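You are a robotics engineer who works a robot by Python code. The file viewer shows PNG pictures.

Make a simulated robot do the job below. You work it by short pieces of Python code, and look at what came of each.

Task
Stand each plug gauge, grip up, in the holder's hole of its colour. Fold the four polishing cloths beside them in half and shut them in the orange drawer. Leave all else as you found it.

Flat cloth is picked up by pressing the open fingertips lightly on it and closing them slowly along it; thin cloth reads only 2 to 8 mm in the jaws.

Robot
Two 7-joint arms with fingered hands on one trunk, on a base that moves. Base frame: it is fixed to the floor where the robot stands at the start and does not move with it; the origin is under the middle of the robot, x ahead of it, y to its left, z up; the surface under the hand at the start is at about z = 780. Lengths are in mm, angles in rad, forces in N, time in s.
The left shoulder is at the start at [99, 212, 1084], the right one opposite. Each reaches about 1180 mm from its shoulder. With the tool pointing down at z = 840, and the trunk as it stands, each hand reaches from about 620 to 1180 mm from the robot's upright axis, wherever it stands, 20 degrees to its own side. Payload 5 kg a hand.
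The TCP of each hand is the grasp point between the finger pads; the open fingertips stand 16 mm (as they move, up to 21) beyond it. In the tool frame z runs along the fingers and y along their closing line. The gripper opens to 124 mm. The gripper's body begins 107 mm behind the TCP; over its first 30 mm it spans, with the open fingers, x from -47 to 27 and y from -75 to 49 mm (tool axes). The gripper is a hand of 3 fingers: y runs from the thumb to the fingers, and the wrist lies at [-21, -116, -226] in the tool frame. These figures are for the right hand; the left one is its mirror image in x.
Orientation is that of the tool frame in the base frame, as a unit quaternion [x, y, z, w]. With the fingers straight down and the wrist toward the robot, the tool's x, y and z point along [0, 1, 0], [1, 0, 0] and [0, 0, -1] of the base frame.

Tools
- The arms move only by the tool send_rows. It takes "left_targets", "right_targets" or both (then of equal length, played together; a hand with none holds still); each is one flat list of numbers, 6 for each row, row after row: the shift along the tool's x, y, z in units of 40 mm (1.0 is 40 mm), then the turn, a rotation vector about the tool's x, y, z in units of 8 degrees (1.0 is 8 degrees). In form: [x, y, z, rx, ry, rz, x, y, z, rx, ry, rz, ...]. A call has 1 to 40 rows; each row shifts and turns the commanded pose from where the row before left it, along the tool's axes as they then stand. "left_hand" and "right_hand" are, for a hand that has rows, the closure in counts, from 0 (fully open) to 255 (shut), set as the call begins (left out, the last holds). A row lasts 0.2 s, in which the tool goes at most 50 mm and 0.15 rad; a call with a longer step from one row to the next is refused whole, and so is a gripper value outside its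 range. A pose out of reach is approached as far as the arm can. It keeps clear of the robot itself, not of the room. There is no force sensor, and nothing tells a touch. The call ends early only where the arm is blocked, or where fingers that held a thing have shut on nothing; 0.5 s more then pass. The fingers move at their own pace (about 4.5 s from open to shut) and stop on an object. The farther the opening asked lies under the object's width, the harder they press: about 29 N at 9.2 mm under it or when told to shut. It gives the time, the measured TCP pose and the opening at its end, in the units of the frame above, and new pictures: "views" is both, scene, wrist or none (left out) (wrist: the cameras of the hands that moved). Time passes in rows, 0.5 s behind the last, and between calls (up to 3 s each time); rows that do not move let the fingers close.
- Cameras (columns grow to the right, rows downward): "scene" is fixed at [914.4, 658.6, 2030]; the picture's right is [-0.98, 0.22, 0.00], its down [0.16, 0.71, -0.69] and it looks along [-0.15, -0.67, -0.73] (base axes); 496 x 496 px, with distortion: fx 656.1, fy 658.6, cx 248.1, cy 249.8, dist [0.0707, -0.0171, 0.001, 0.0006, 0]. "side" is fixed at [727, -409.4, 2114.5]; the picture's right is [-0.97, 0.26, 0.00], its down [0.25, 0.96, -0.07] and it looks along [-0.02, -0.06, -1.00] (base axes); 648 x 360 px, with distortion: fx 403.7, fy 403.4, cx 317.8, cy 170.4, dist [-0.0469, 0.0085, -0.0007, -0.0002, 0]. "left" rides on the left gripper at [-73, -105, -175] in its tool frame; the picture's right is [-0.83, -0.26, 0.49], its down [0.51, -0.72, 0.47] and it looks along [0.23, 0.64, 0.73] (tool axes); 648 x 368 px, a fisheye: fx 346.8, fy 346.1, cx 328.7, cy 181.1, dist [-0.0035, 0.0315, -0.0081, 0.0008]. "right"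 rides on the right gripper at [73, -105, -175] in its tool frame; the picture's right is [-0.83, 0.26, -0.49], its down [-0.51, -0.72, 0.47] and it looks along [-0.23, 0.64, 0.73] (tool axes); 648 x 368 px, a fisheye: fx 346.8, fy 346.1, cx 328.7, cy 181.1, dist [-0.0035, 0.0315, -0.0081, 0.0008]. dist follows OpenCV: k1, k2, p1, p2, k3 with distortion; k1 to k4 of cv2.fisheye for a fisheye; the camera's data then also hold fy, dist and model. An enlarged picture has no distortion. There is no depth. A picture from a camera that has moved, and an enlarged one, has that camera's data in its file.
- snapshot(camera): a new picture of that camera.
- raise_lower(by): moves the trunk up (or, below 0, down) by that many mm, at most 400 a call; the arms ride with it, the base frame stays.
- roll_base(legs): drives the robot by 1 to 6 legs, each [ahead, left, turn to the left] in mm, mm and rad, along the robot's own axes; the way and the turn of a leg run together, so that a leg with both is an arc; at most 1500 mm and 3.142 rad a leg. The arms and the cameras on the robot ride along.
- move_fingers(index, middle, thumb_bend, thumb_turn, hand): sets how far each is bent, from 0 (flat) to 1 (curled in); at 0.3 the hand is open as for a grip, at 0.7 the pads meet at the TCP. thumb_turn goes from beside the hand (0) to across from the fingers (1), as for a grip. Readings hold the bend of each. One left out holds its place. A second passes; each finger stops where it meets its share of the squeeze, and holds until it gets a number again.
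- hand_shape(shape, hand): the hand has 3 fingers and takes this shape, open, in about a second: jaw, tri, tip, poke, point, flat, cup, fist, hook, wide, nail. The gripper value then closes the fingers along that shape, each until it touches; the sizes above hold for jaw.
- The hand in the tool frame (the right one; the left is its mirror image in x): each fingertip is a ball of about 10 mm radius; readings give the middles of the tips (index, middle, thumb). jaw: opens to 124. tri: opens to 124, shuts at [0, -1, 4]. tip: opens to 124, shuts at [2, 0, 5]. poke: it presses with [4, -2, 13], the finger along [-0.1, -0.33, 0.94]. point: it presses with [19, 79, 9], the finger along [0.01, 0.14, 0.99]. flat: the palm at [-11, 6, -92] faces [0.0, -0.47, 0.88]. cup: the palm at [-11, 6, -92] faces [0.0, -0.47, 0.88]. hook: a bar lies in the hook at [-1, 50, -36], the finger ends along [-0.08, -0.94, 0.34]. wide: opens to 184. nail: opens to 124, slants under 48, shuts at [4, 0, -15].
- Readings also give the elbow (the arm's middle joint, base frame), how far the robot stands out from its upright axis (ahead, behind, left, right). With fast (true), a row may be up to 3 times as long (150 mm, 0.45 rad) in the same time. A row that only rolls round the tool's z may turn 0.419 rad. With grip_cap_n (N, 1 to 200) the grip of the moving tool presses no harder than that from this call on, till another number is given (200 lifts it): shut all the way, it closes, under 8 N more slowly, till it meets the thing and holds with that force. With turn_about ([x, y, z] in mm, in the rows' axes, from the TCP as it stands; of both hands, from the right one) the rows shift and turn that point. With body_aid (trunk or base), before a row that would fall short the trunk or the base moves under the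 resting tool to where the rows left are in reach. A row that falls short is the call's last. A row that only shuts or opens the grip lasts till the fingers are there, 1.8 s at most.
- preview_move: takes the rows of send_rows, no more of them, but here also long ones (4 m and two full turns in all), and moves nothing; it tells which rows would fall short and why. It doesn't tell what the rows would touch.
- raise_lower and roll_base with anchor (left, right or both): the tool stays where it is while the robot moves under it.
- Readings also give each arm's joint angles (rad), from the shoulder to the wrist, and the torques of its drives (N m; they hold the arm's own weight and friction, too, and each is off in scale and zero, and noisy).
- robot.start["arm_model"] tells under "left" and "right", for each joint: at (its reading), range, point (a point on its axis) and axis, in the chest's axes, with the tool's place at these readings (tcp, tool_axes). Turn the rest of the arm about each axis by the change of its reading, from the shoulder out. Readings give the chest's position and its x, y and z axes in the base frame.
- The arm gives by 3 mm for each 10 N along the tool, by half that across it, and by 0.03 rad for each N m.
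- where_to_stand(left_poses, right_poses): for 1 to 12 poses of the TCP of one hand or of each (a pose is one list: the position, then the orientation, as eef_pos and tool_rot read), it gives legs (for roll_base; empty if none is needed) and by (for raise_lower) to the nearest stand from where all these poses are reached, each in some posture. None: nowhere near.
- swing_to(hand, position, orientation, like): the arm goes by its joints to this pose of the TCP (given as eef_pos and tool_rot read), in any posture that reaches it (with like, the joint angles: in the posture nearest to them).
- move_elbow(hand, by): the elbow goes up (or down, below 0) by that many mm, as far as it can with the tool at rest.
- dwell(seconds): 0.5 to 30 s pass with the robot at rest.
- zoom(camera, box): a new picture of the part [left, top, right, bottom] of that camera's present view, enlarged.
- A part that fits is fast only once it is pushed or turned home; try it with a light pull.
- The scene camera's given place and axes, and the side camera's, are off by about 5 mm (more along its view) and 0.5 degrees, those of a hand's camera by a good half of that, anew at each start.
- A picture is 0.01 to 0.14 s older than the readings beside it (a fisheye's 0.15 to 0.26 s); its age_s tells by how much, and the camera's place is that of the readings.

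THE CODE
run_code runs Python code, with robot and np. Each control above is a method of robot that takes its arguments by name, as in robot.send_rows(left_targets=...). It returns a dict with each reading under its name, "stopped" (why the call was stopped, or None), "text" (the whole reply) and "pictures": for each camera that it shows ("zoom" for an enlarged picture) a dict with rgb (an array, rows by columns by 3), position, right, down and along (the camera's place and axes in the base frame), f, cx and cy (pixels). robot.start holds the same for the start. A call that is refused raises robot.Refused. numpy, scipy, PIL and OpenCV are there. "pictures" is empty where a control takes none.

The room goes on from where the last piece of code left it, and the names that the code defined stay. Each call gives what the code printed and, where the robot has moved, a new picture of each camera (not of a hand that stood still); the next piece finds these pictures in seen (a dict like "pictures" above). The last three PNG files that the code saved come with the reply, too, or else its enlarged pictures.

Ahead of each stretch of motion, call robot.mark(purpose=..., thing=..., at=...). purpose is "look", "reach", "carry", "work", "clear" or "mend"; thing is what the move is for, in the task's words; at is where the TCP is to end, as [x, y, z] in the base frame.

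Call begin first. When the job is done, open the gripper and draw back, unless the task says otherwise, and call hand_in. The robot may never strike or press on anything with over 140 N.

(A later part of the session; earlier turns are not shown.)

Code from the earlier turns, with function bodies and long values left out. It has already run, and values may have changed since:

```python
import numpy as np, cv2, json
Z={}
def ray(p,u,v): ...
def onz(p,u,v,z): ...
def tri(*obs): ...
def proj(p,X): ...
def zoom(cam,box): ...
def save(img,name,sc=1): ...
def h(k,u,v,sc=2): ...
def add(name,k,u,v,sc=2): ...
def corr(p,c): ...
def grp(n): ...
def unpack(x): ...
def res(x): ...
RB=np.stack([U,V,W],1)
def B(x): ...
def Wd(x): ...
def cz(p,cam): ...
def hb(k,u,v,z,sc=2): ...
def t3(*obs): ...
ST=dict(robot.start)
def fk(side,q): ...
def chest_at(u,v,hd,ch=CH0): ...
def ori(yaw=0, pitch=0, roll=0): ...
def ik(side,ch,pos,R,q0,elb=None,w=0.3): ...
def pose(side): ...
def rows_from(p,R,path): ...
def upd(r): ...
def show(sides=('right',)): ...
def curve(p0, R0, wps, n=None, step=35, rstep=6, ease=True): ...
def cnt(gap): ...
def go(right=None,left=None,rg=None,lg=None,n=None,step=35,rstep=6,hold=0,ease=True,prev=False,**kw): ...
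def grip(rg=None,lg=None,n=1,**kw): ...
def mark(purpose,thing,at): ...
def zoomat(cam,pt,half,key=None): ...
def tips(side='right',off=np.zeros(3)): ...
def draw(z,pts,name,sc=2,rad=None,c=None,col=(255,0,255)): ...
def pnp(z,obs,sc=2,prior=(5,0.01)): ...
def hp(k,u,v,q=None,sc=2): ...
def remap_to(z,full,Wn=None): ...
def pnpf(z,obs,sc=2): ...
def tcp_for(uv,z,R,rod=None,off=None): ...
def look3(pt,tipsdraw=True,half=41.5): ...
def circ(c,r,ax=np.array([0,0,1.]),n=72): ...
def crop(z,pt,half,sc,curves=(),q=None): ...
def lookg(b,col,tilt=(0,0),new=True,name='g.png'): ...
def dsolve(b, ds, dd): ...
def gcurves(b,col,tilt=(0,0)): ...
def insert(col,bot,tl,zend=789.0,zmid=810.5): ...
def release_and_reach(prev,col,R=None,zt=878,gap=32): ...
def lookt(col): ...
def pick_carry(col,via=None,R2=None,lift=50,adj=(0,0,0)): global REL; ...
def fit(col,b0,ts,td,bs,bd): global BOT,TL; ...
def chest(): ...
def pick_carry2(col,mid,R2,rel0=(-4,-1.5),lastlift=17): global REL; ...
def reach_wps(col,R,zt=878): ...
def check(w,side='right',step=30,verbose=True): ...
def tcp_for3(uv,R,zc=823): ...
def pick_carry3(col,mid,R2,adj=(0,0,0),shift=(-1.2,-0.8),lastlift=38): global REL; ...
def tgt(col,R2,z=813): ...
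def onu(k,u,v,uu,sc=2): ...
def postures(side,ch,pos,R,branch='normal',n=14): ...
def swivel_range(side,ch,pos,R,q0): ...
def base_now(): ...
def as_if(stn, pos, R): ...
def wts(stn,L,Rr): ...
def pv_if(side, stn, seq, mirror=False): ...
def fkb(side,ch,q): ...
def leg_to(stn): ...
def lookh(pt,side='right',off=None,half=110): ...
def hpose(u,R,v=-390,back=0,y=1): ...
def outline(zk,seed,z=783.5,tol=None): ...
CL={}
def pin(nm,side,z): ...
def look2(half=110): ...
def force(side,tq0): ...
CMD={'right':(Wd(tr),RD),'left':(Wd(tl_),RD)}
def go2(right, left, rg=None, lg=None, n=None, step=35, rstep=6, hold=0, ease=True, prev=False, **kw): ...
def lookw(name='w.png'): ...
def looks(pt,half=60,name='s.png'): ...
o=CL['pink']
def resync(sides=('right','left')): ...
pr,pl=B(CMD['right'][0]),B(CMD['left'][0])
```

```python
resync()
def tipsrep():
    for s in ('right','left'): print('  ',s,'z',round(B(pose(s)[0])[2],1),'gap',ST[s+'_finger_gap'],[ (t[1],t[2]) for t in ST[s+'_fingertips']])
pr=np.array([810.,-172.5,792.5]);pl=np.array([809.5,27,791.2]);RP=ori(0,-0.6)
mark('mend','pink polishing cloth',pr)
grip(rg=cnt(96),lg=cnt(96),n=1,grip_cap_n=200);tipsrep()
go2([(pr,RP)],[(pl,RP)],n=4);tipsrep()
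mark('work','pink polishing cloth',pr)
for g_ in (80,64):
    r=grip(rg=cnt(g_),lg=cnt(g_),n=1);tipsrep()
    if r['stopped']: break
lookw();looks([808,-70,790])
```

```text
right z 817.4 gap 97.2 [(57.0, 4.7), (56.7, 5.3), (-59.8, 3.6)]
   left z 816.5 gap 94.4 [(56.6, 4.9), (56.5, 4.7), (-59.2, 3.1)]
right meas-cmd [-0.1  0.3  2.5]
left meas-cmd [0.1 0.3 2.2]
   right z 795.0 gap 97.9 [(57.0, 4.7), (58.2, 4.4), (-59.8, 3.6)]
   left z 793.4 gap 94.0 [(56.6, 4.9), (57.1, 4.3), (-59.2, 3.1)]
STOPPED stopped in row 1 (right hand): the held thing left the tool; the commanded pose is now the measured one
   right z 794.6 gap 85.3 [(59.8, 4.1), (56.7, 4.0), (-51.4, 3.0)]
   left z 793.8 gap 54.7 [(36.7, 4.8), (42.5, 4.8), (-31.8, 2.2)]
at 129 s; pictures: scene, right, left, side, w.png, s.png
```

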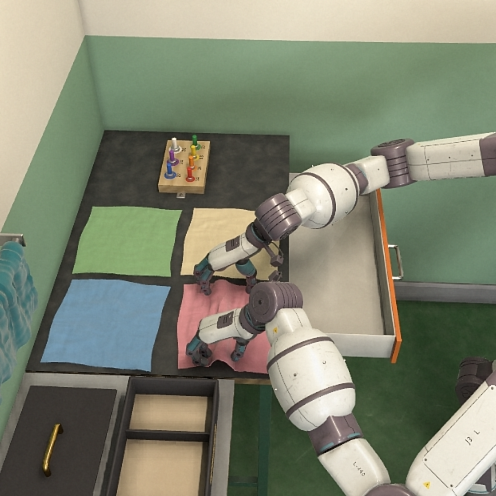

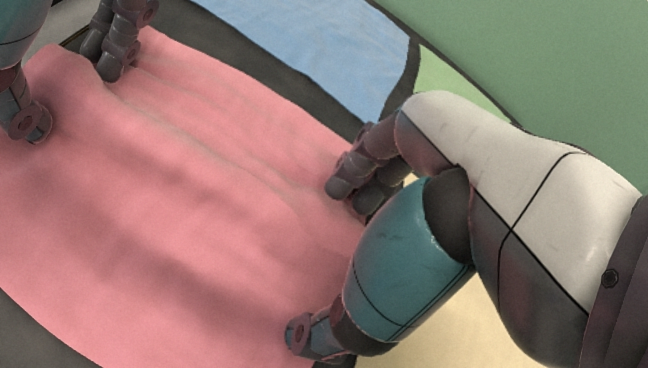

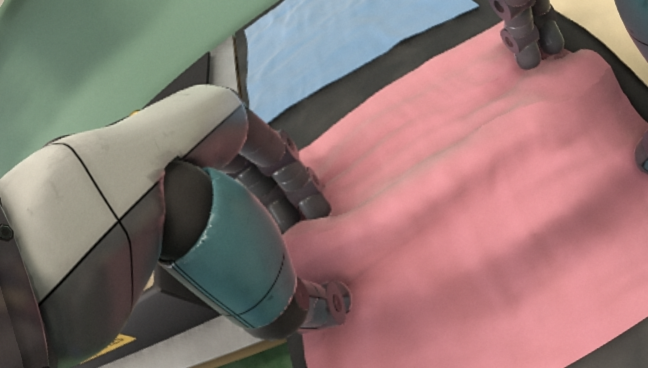

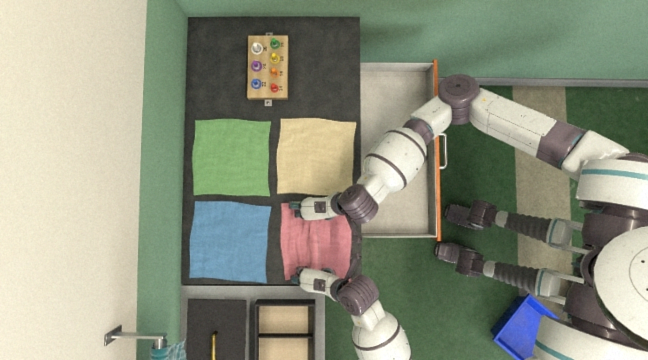

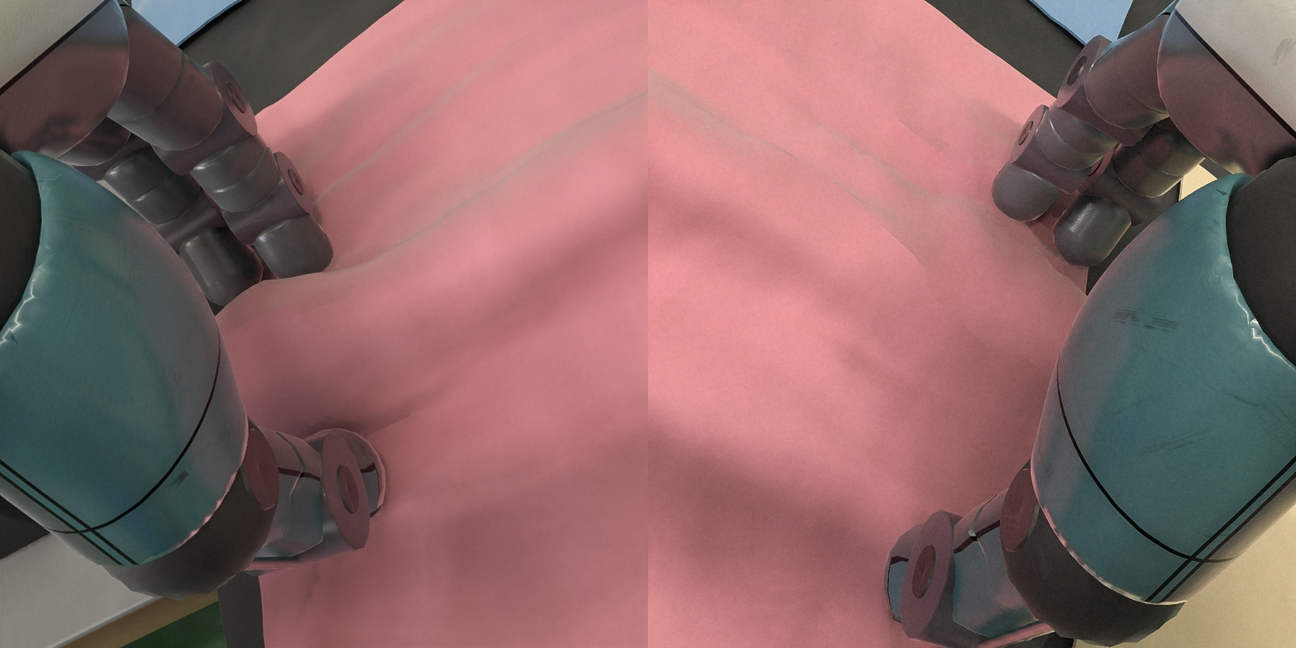

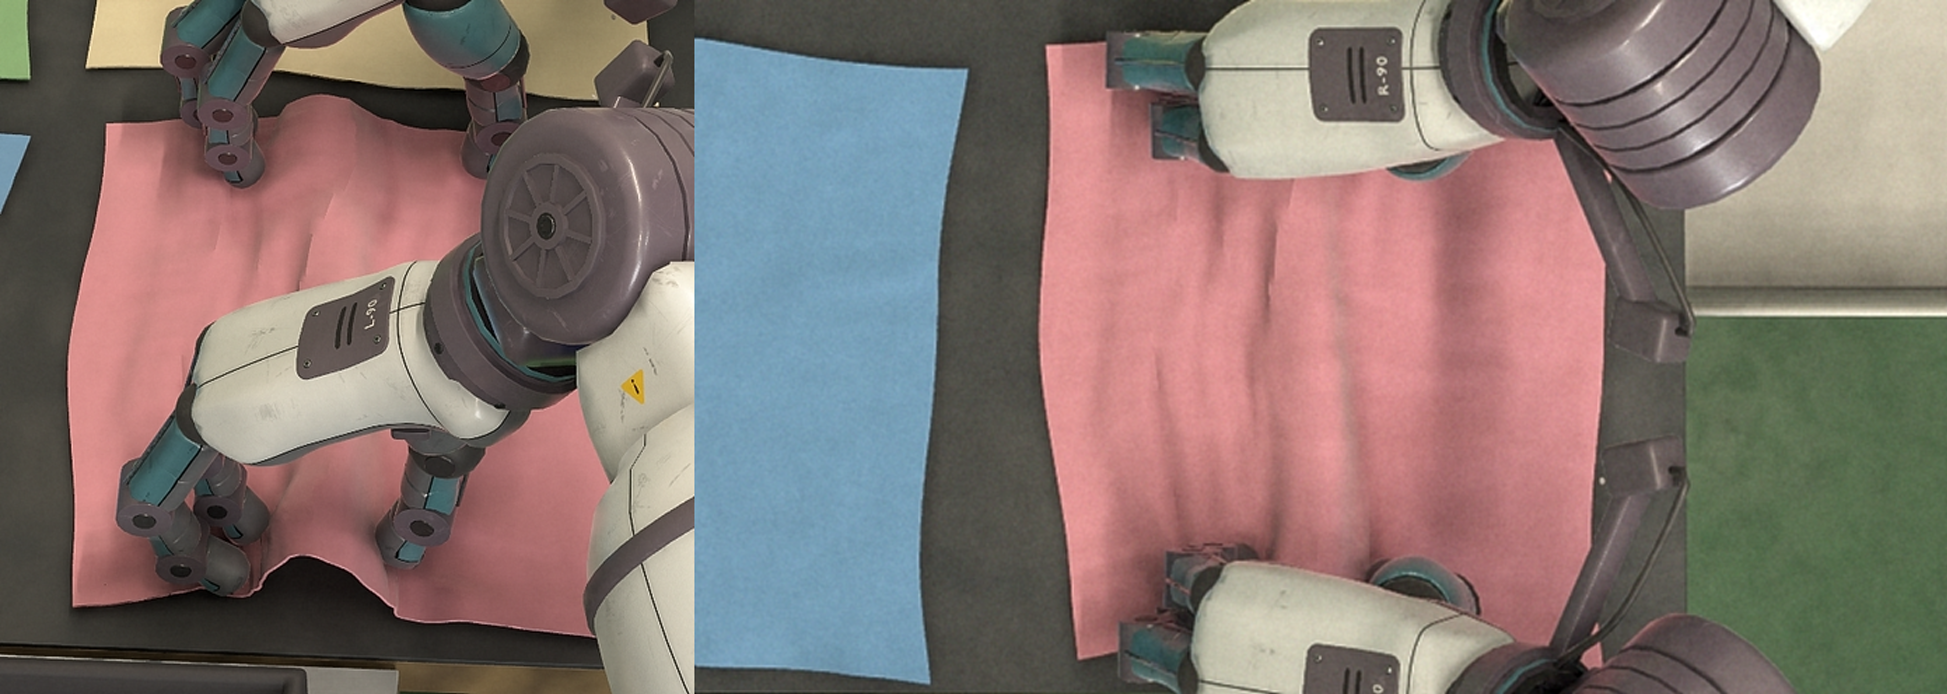

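```python
resync()
pr,pl=B(CMD['right'][0]),B(CMD['left'][0])
RP=ori(0,-1.0)
r=go2([(np.array([pr[0],pr[1],792.8]),RP)],[(np.array([pl[0],pl[1],791.6]),RP)],n=1,hold=10,rg=255,lg=255);tipsrep()
lookw();looks([808,-70,790])
```

```text
right meas-cmd [1.1 0.7 2. ]
left meas-cmd [-1.   0.3  2.5]
   right z 794.8 gap 79.0 [(50.3, 5.2), (48.1, 3.9), (-50.9, 3.5)]
   left z 794.1 gap 8.7 [(15.8, 5.1), (9.8, 2.5), (-2.5, -0.7)]
at 132 s; pictures: scene, right, left, side, w.png, s.png
```

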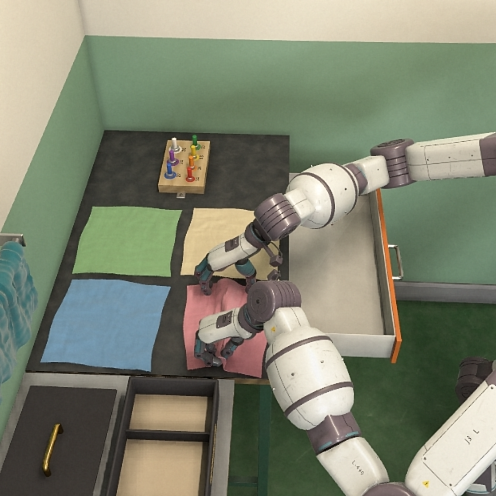

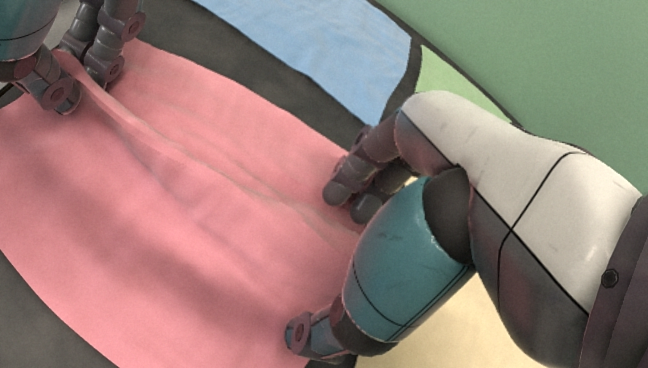

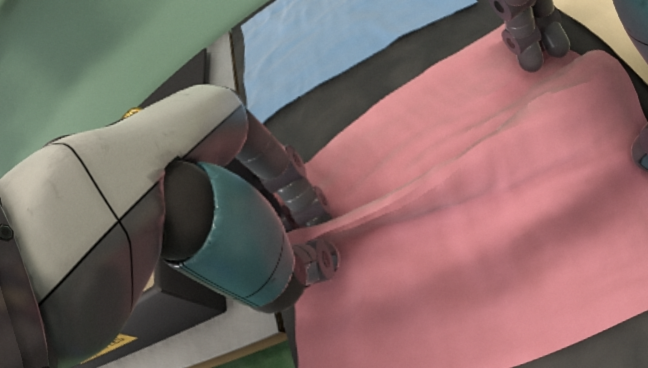

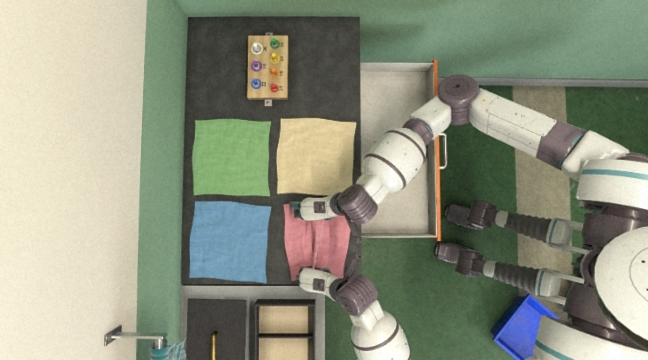

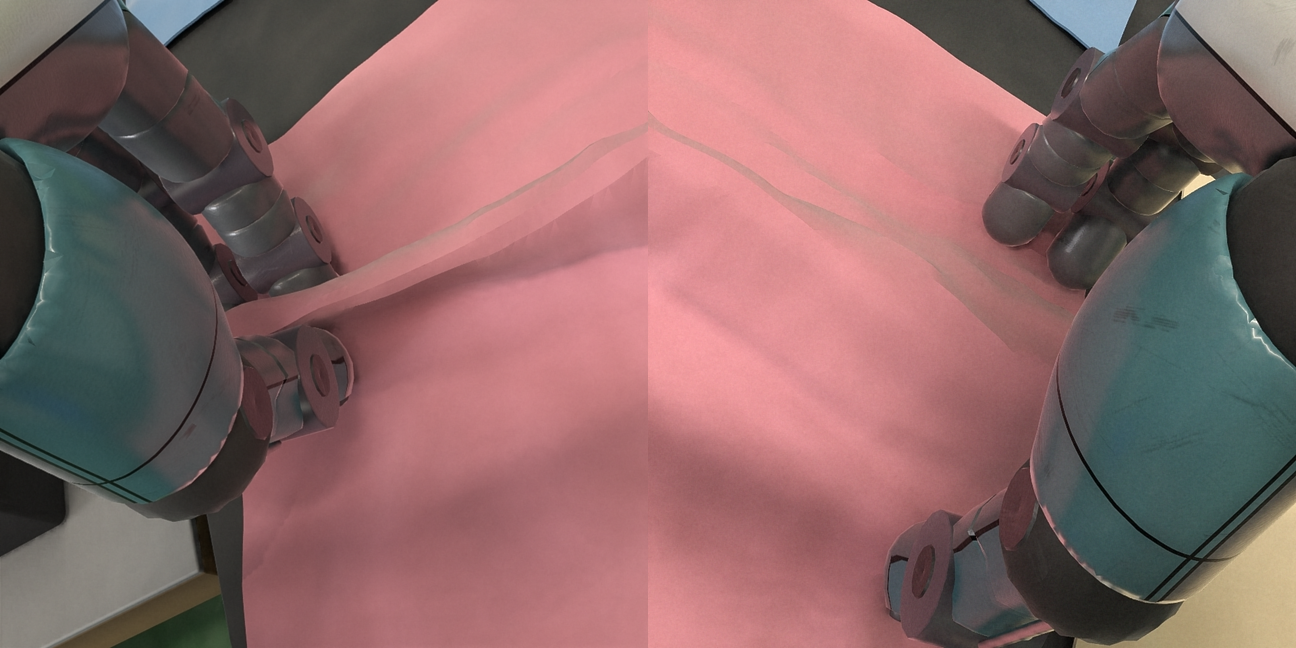

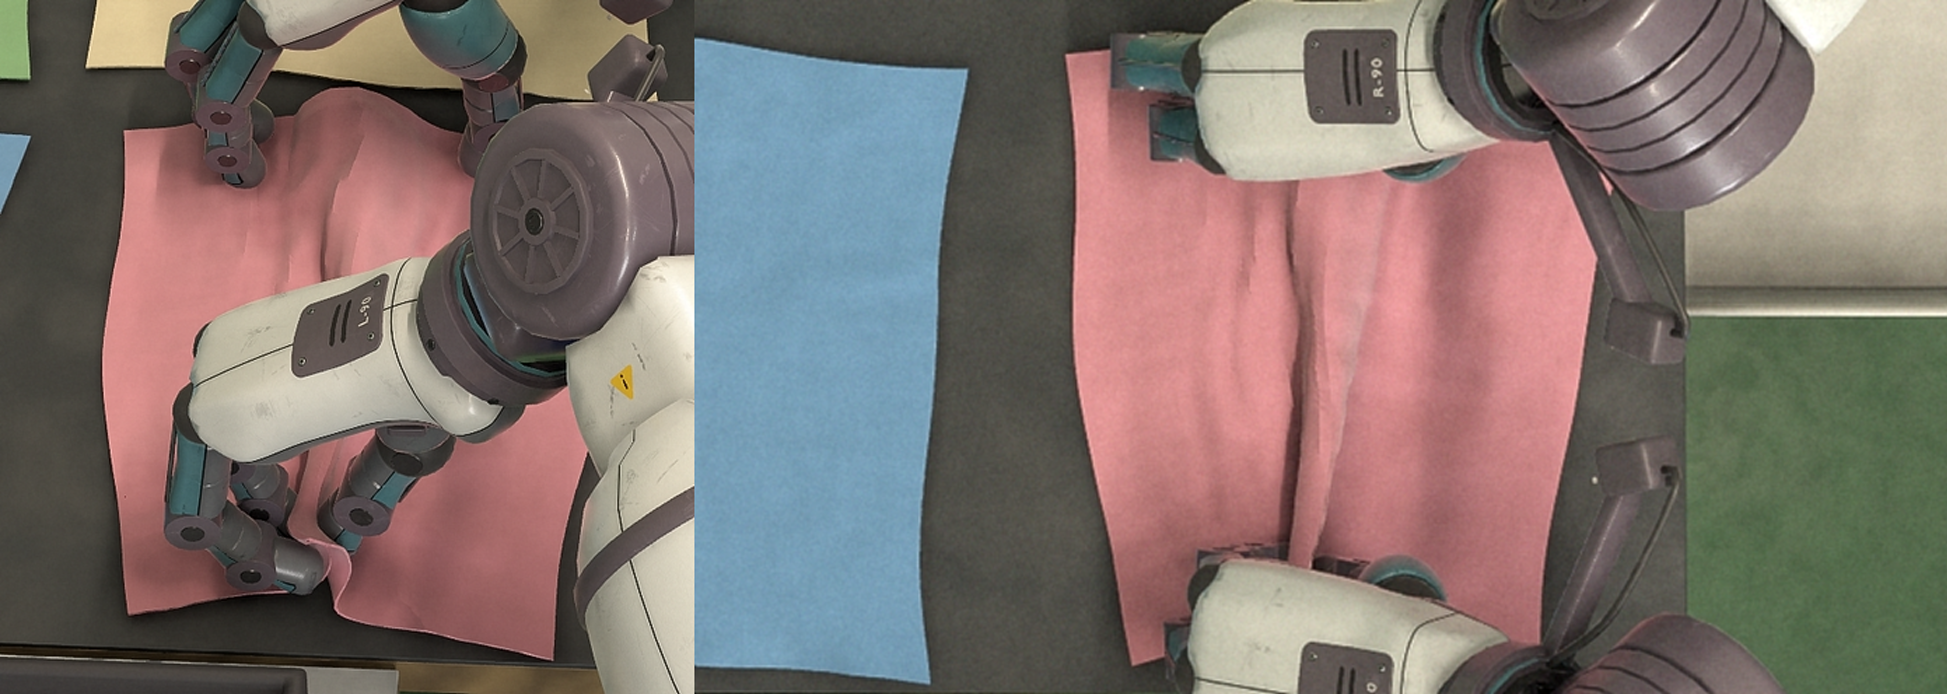

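```python
print([l for l in ST['text'].split('\n') if l.startswith('right') or 'stop' in l])
pr,pl=B(CMD['right'][0]),B(CMD['left'][0])
r=go2([(pr+[0,0,0.8],RP)],[(pl,RP)],n=1,hold=9,rg=255);tipsrep()
lookw();looks([808,-70,790])
```

```text
['right_eef_pos: [738.4, -374.9, 794.8]', 'right_tool_rot: [0.792, 0.611, -0.004, -0.003]', 'right_finger_gap: 79.0', 'right_shape: jaw', 'right_bend: [0.44, 0.45, 0.45, 0.99]', 'right_fingertips: [[8.2, 50.3, 5.2], [-15.8, 48.1, 3.9], [0.1, -50.9, 3.5]]', 'right_joint angles: [1.443, 0.414, -1.103, 1.745, 0.531, -1.377, 0.834]', 'right_joint torques: [49.9, 2.6, 10.8, 6.41, -0.44, 0.01, -0.02]', 'right_elbow: [245.8, -583.1, 936.0]', "right joints allow a turn about the tool's z of: [1.047, -3.665]"]
right meas-cmd [0.1 0.3 1.9]
left meas-cmd [-1.  -1.1  2.5]
   right z 795.5 gap 79.3 [(50.3, 5.2), (49.2, 5.2), (-50.9, 3.5)]
   left z 794.1 gap 8.1 [(14.5, 4.7), (10.3, 1.6), (-3.3, -0.2)]
at 136 s; pictures: scene, side, w.png, s.png
```

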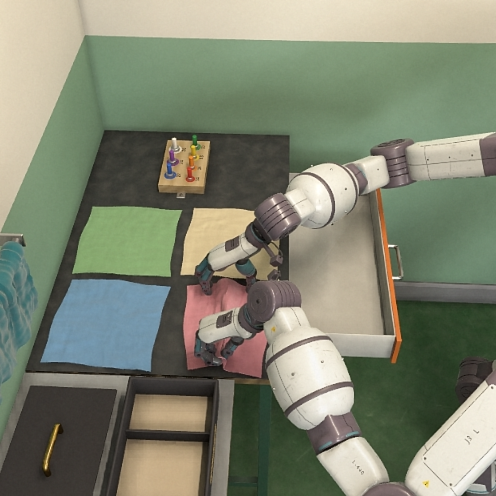

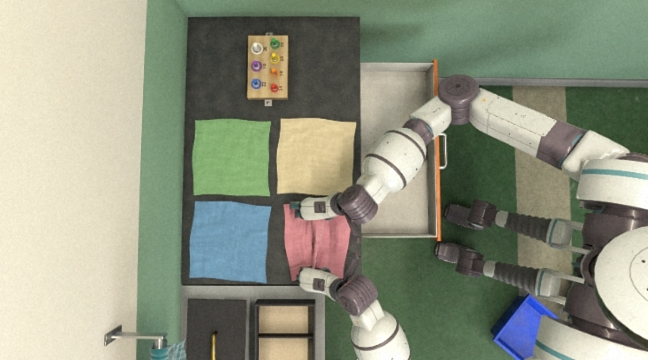

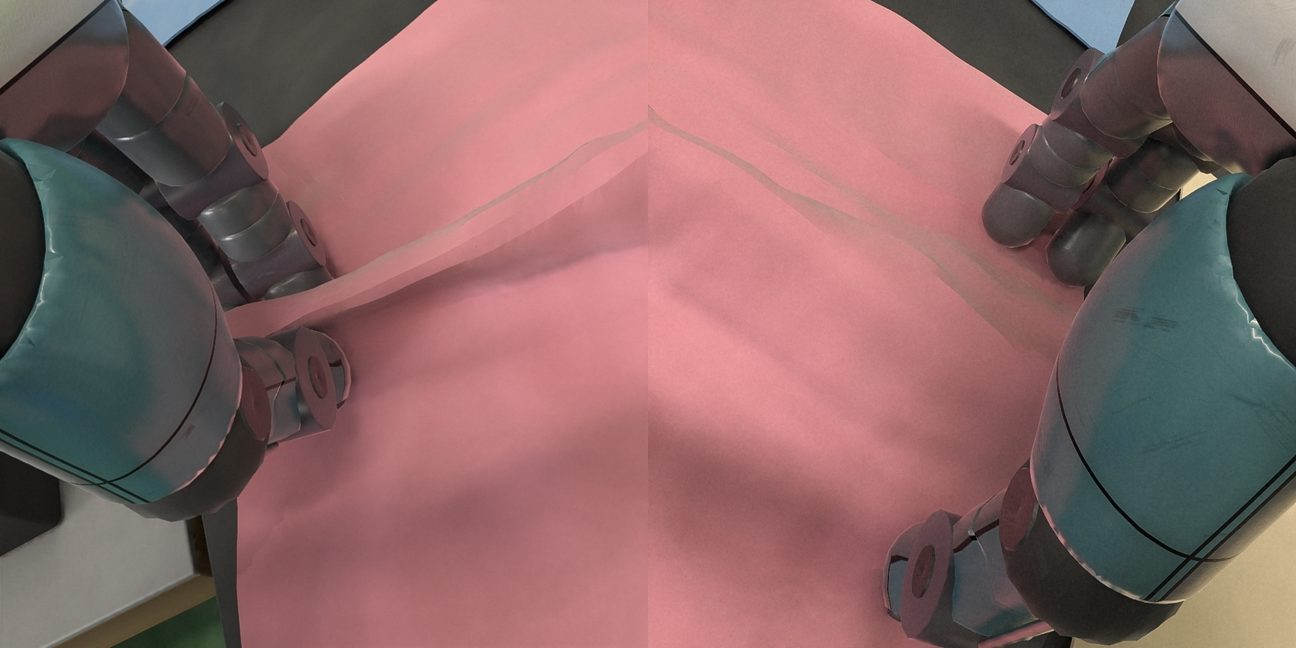

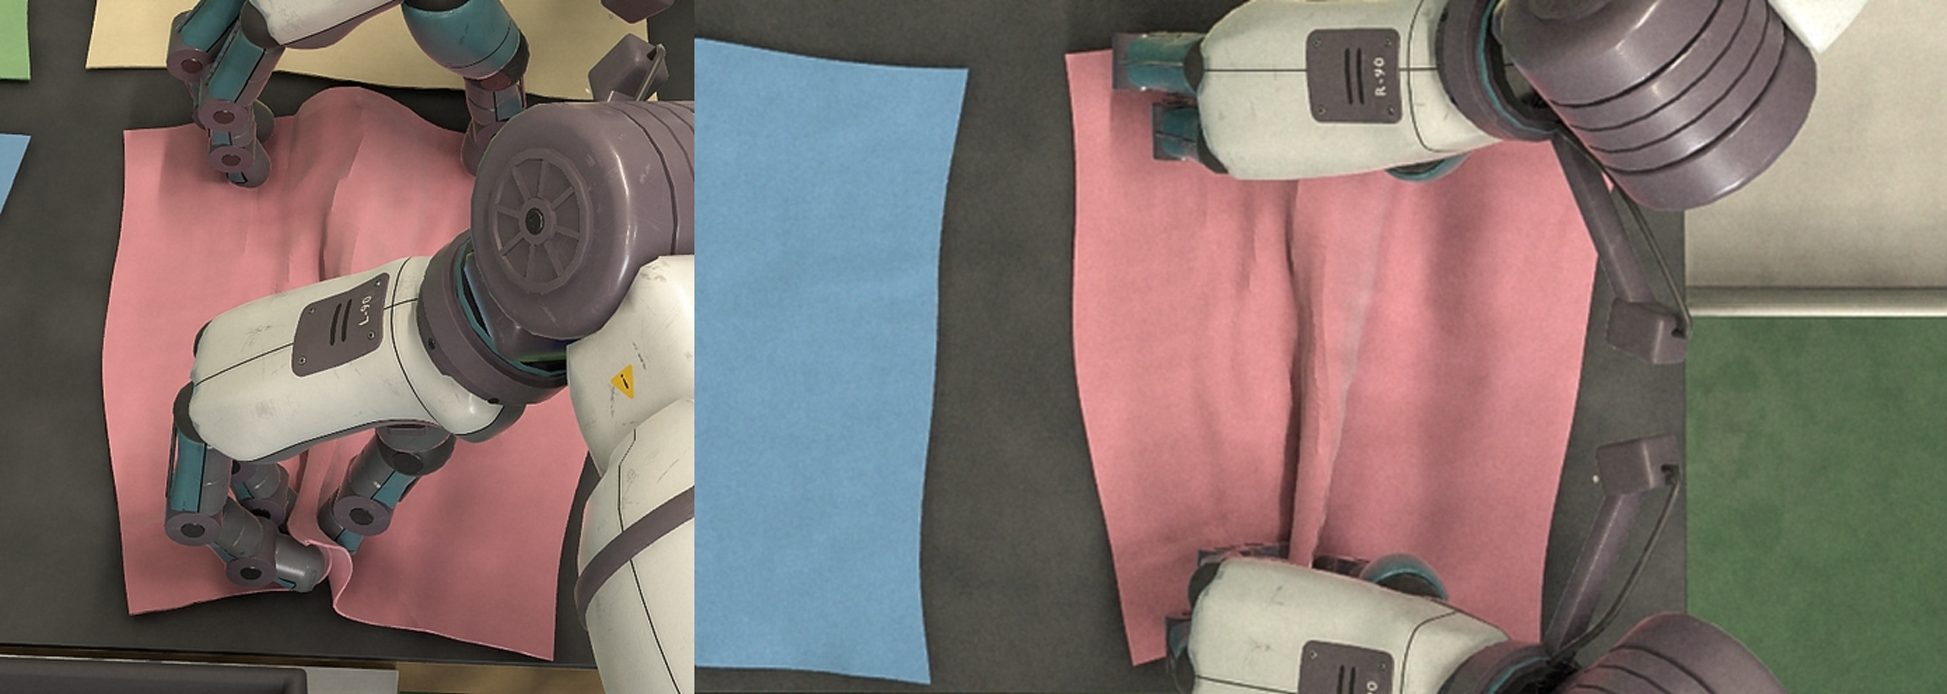

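```python
r=grip(rg=cnt(85),n=1);tipsrep()
pr,pl=B(CMD['right'][0]),B(CMD['left'][0])
r=go2([(pr+[0,0,-0.5],RP)],[(pl,RP)],n=1,hold=9,rg=255,grip_cap_n=200);tipsrep()
lookw();looks([808,-70,790])
```

```text
right z 795.4 gap 83.9 [(51.7, 4.4), (52.6, 5.0), (-53.1, 2.7)]
   left z 794.3 gap 6.8 [(14.5, 4.7), (8.9, 1.8), (-2.9, 0.1)]
right meas-cmd [-0.3 -0.4  1.7]
left meas-cmd [-1.  -0.7  3. ]
   right z 794.8 gap 12.0 [(29.3, 3.5), (22.9, 3.9), (12.5, -1.8)]
   left z 794.6 gap 5.3 [(14.5, 4.7), (8.0, 1.4), (-4.8, 0.8)]
at 147 s; pictures: scene, right, side, w.png, s.png
```

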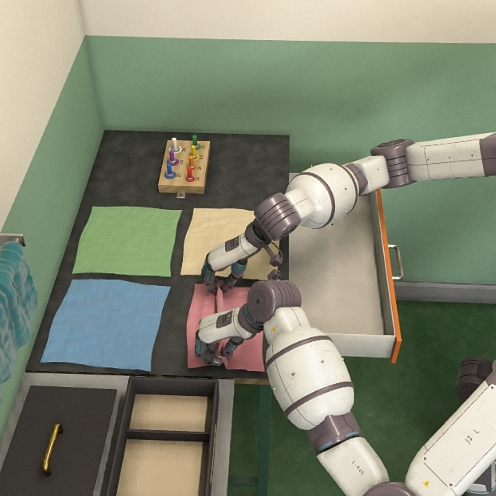

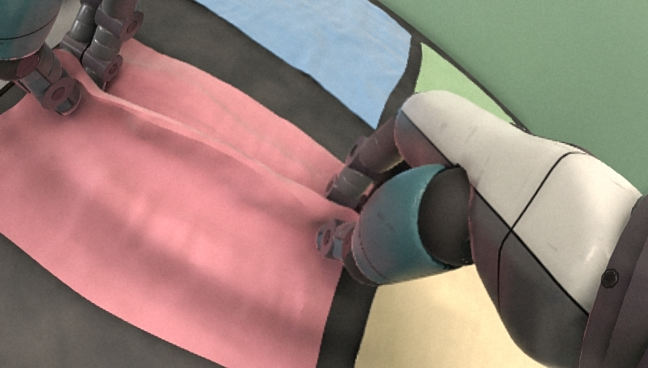

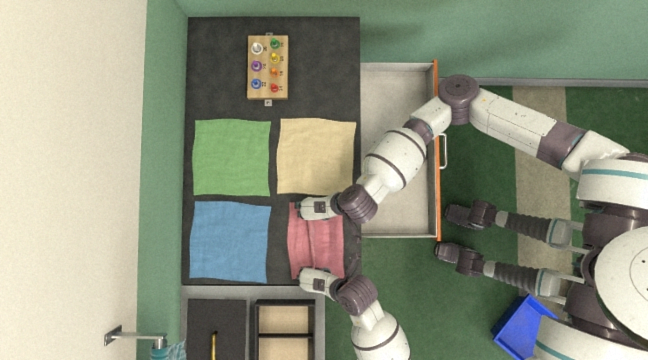

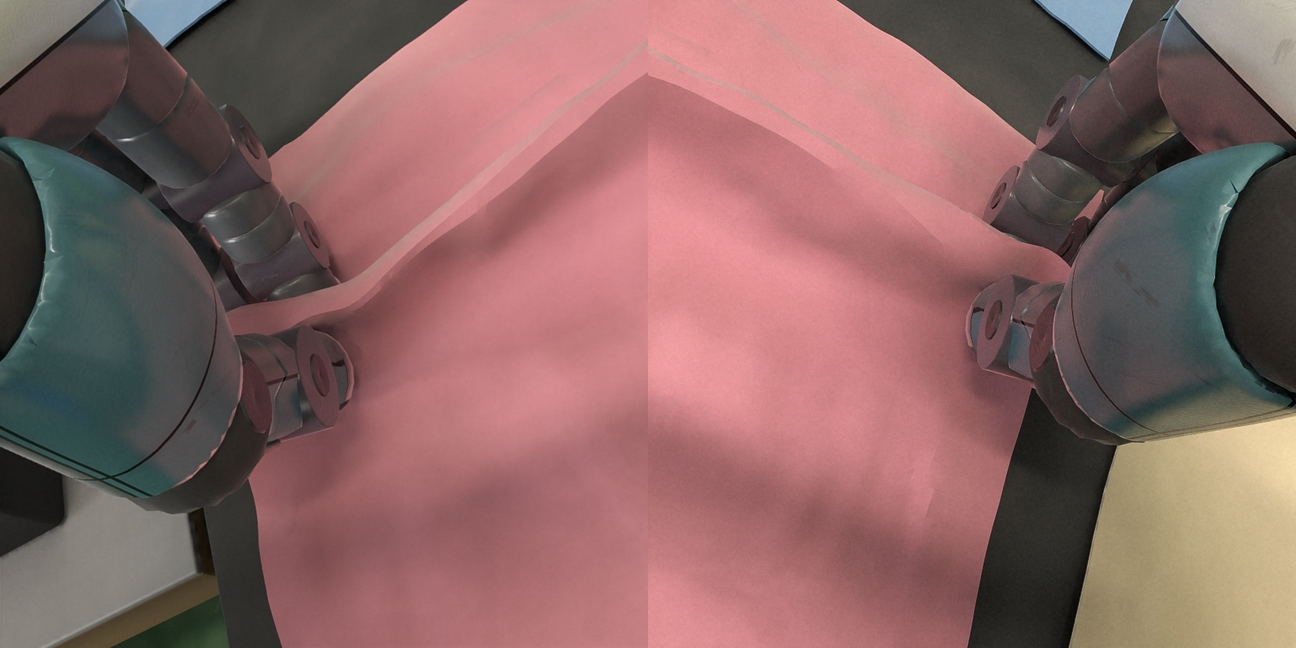

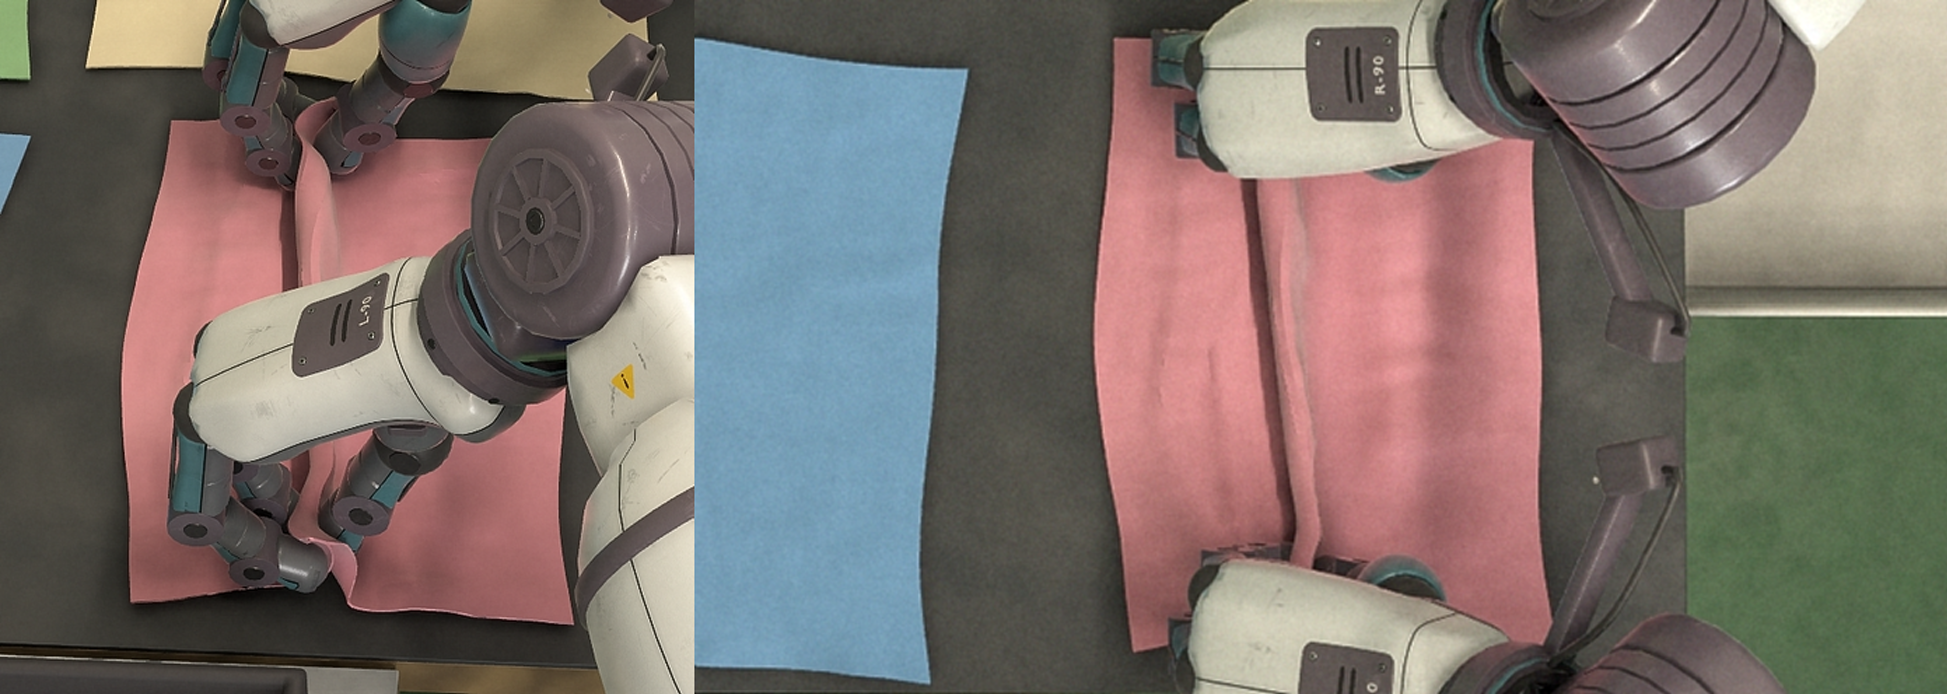

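```python
resync()
pr,pl=B(CMD['right'][0]),B(CMD['left'][0])
RP=ori(0,-0.5)
mark('mend','pink polishing cloth',pr)
r=go2([(np.array([pr[0],pr[1],797.3]),RP)],[(np.array([pl[0]-4,pl[1],796.3]),RP)],n=1,hold=3,rg=cnt(46),lg=cnt(40));tipsrep()
def edges(nm,vs,uc,key='e1'):
    z=zoomat('side',[uc,np.mean(vs),783],80,key);q=cz(z,'side')
    us=np.arange(uc-170,uc+170,0.5);vv=np.arange(vs[0]-45,vs[-1]+45,0.5)
    UU,VV=np.meshgrid(us[::-1],vv);Pw=(RB@np.stack([UU.ravel(),VV.ravel(),np.full(UU.size,783.)])).T
    m=proj({k:v for k,v in q.items() if k!='model'},Pw).reshape(len(vv),len(us),2).astype(np.float32)-0.5
    im=cv2.remap(z['rgb'].astype(np.uint8),m[...,0],m[...,1],cv2.INTER_CUBIC)
    hsv=cv2.cvtColor(im,cv2.COLOR_RGB2HSV).astype(int);H_,S_,V_=hsv[...,0],hsv[...,1],hsv[...,2]
    mk={'pink':((H_>165)|(H_<6))&(S_>55)&(V_>110),'yellow':(H_>15)&(H_<32)&(S_>50)&(V_>130),'blue':(H_>95)&(H_<112)&(S_>60)&(V_>110),'green':(H_>40)&(H_<62)&(S_>70)&(V_>110)}[nm]
    mk=cv2.morphologyEx(mk.astype(np.uint8),cv2.MORPH_OPEN,np.ones((5,5),np.uint8))>0
    out=[]
    for v in vs:
        i=np.argmin(abs(vv-v));j=np.where(mk[i])[0]
        if len(j): out.append((v,us[::-1][j[-1]],us[::-1][j[0]],(us[::-1][j[-1]]+us[::-1][j[0]])/2))
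    im=cv2.resize(im,None,fx=1.5,fy=1.5)
    for u in range(int(np.ceil(us[0]/20)*20),int(us[-1]),20):
        x=int((us[-1]-u)*3);cv2.line(im,(x,0),(x,12),(255,255,0),1);cv2.putText(im,str(u),(x-14,24),0,0.38,(255,255,0),1)
    save(im,'e.png');print('v, near, far, mid');print(np.array(out));return np.array(out)
E=edges('pink',[-185,-160,-120,-70,-20,20,45],805);looks([808,-70,790])
```

```text
right meas-cmd [ 0.7  0.5 -1.9]
left meas-cmd [ 0.4 -0.1 -2.1]
   right z 795.4 gap 45.8 [(32.6, 5.0), (33.0, 5.2), (-33.9, 4.2)]
   left z 794.2 gap 43.6 [(32.7, 4.7), (28.9, 3.5), (-31.4, 2.5)]
v, near, far, mid
[[-185.   885.   897.   891. ]
 [-160.   737.5  897.5  817.5]
 [-120.   717.   902.5  809.8]
 [ -70.   711.5  907.5  809.5]
 [ -20.   708.5  903.   805.8]
 [  20.   701.5  899.   800.2]
 [  45.   709.   897.   803. ]]
at 148 s; pictures: scene, right, left, side, e.png, s.png
```

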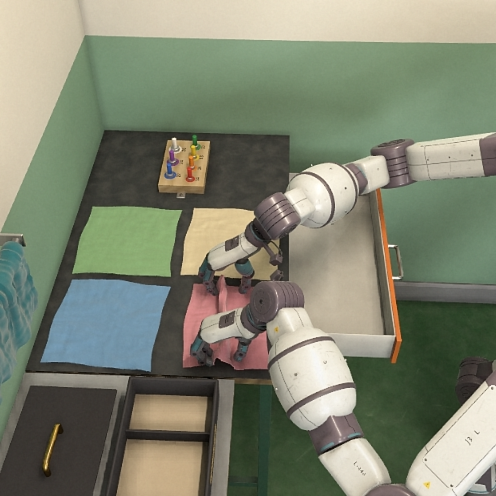

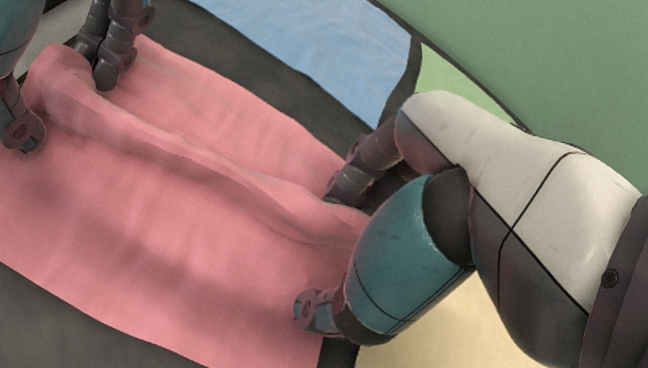

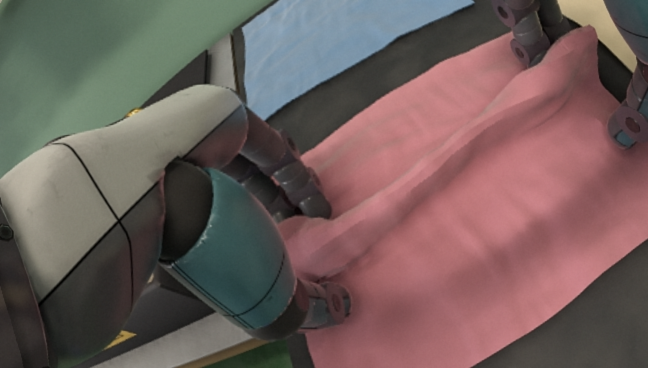

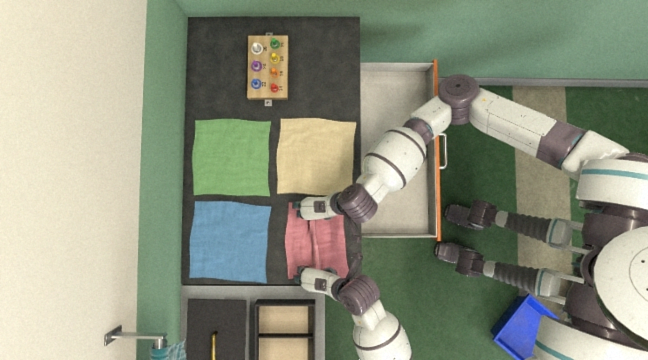

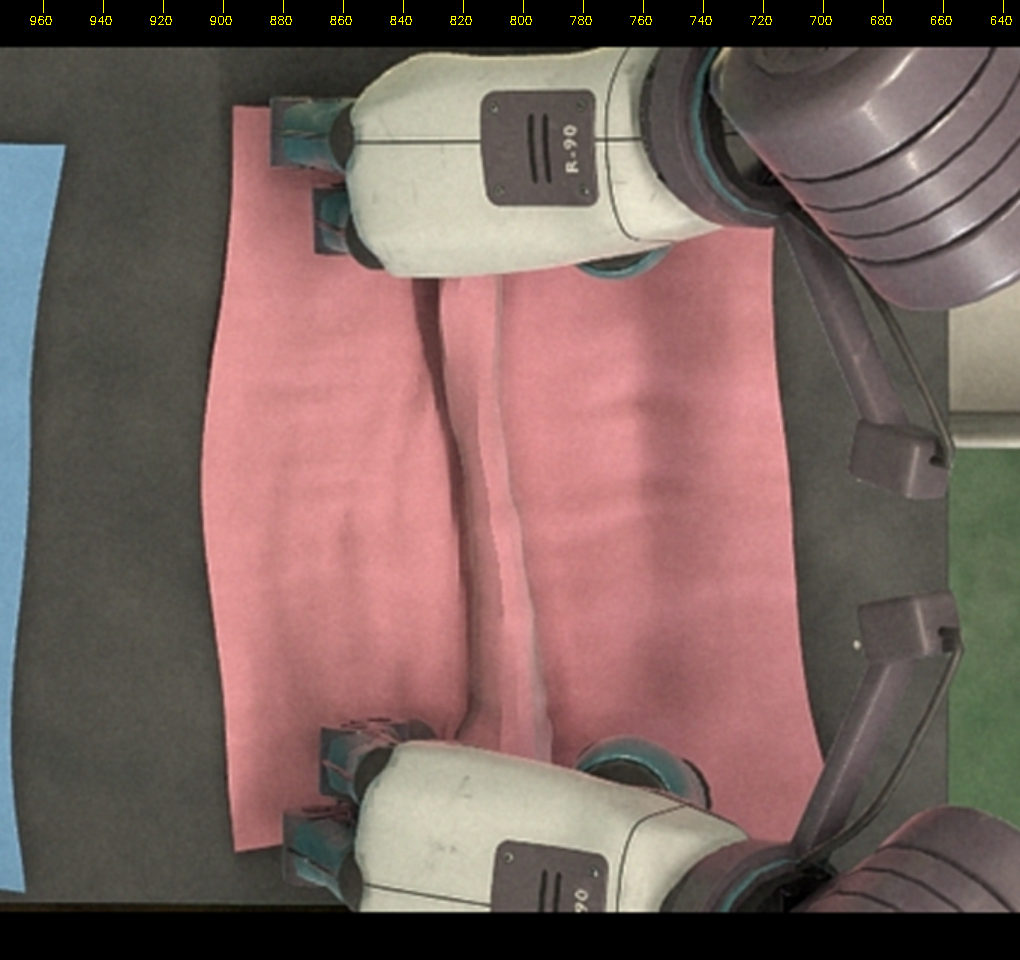

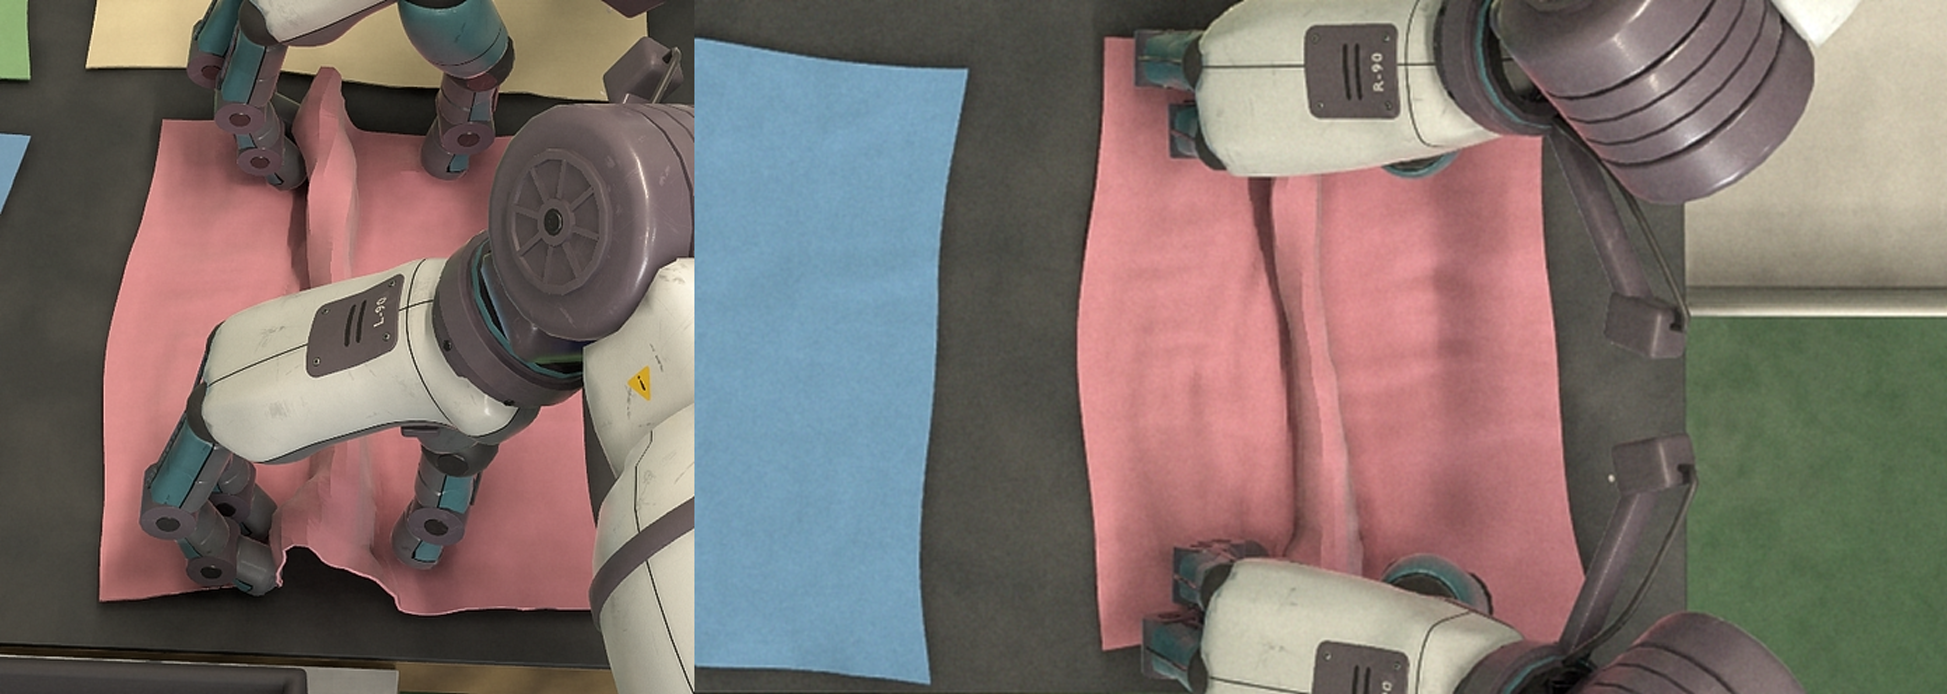

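```python
show(['right','left'])
```

```text
right bench [ 809.6 -171.6  795.4] ypr [ 0.   0.4 -0.9] gap 45.8 elbow [ 387. -500.  936.] q [1.44, 0.417, -1.096, 1.747, 0.538, -1.377, 0.836] tips [[7.7, 32.6, 5.0], [-16.1, 33.0, 5.2], [-0.1, -33.9, 4.2]]
left bench [805.8  26.1 794.2] ypr [-0.1  0.  -0.6] gap 43.6 elbow [486. 428. 927.] q [1.124, 0.819, -0.749, 2.033, 0.452, -1.534, 1.075] tips [[-9.2, 32.7, 4.7], [15.1, 28.9, 3.5], [0.8, -31.4, 2.5]]
t 148.4 base [49.5, -34.2, -0.526] chest [103.1, -64.2, 1207.8]
at 148 s; pictures: none, as the robot has not moved
```

```python
lookw(); e=edges('pink',[-195,-170,-140,-100,-70,-40,0,30,50],803); looks([805,-70,790],75)
```

```text
v, near, far, mid
[[-170.   871.   897.   884. ]
 [-140.   717.5  899.5  808.5]
 [-100.   715.   905.5  810.2]
 [ -70.   711.5  907.5  809.5]
 [ -40.   709.5  905.5  807.5]
 [   0.   706.   900.5  803.2]
 [  30.   702.   899.   800.5]
 [  50.   711.5  896.5  804. ]]
at 148 s; pictures: w.png, e.png, s.png
```

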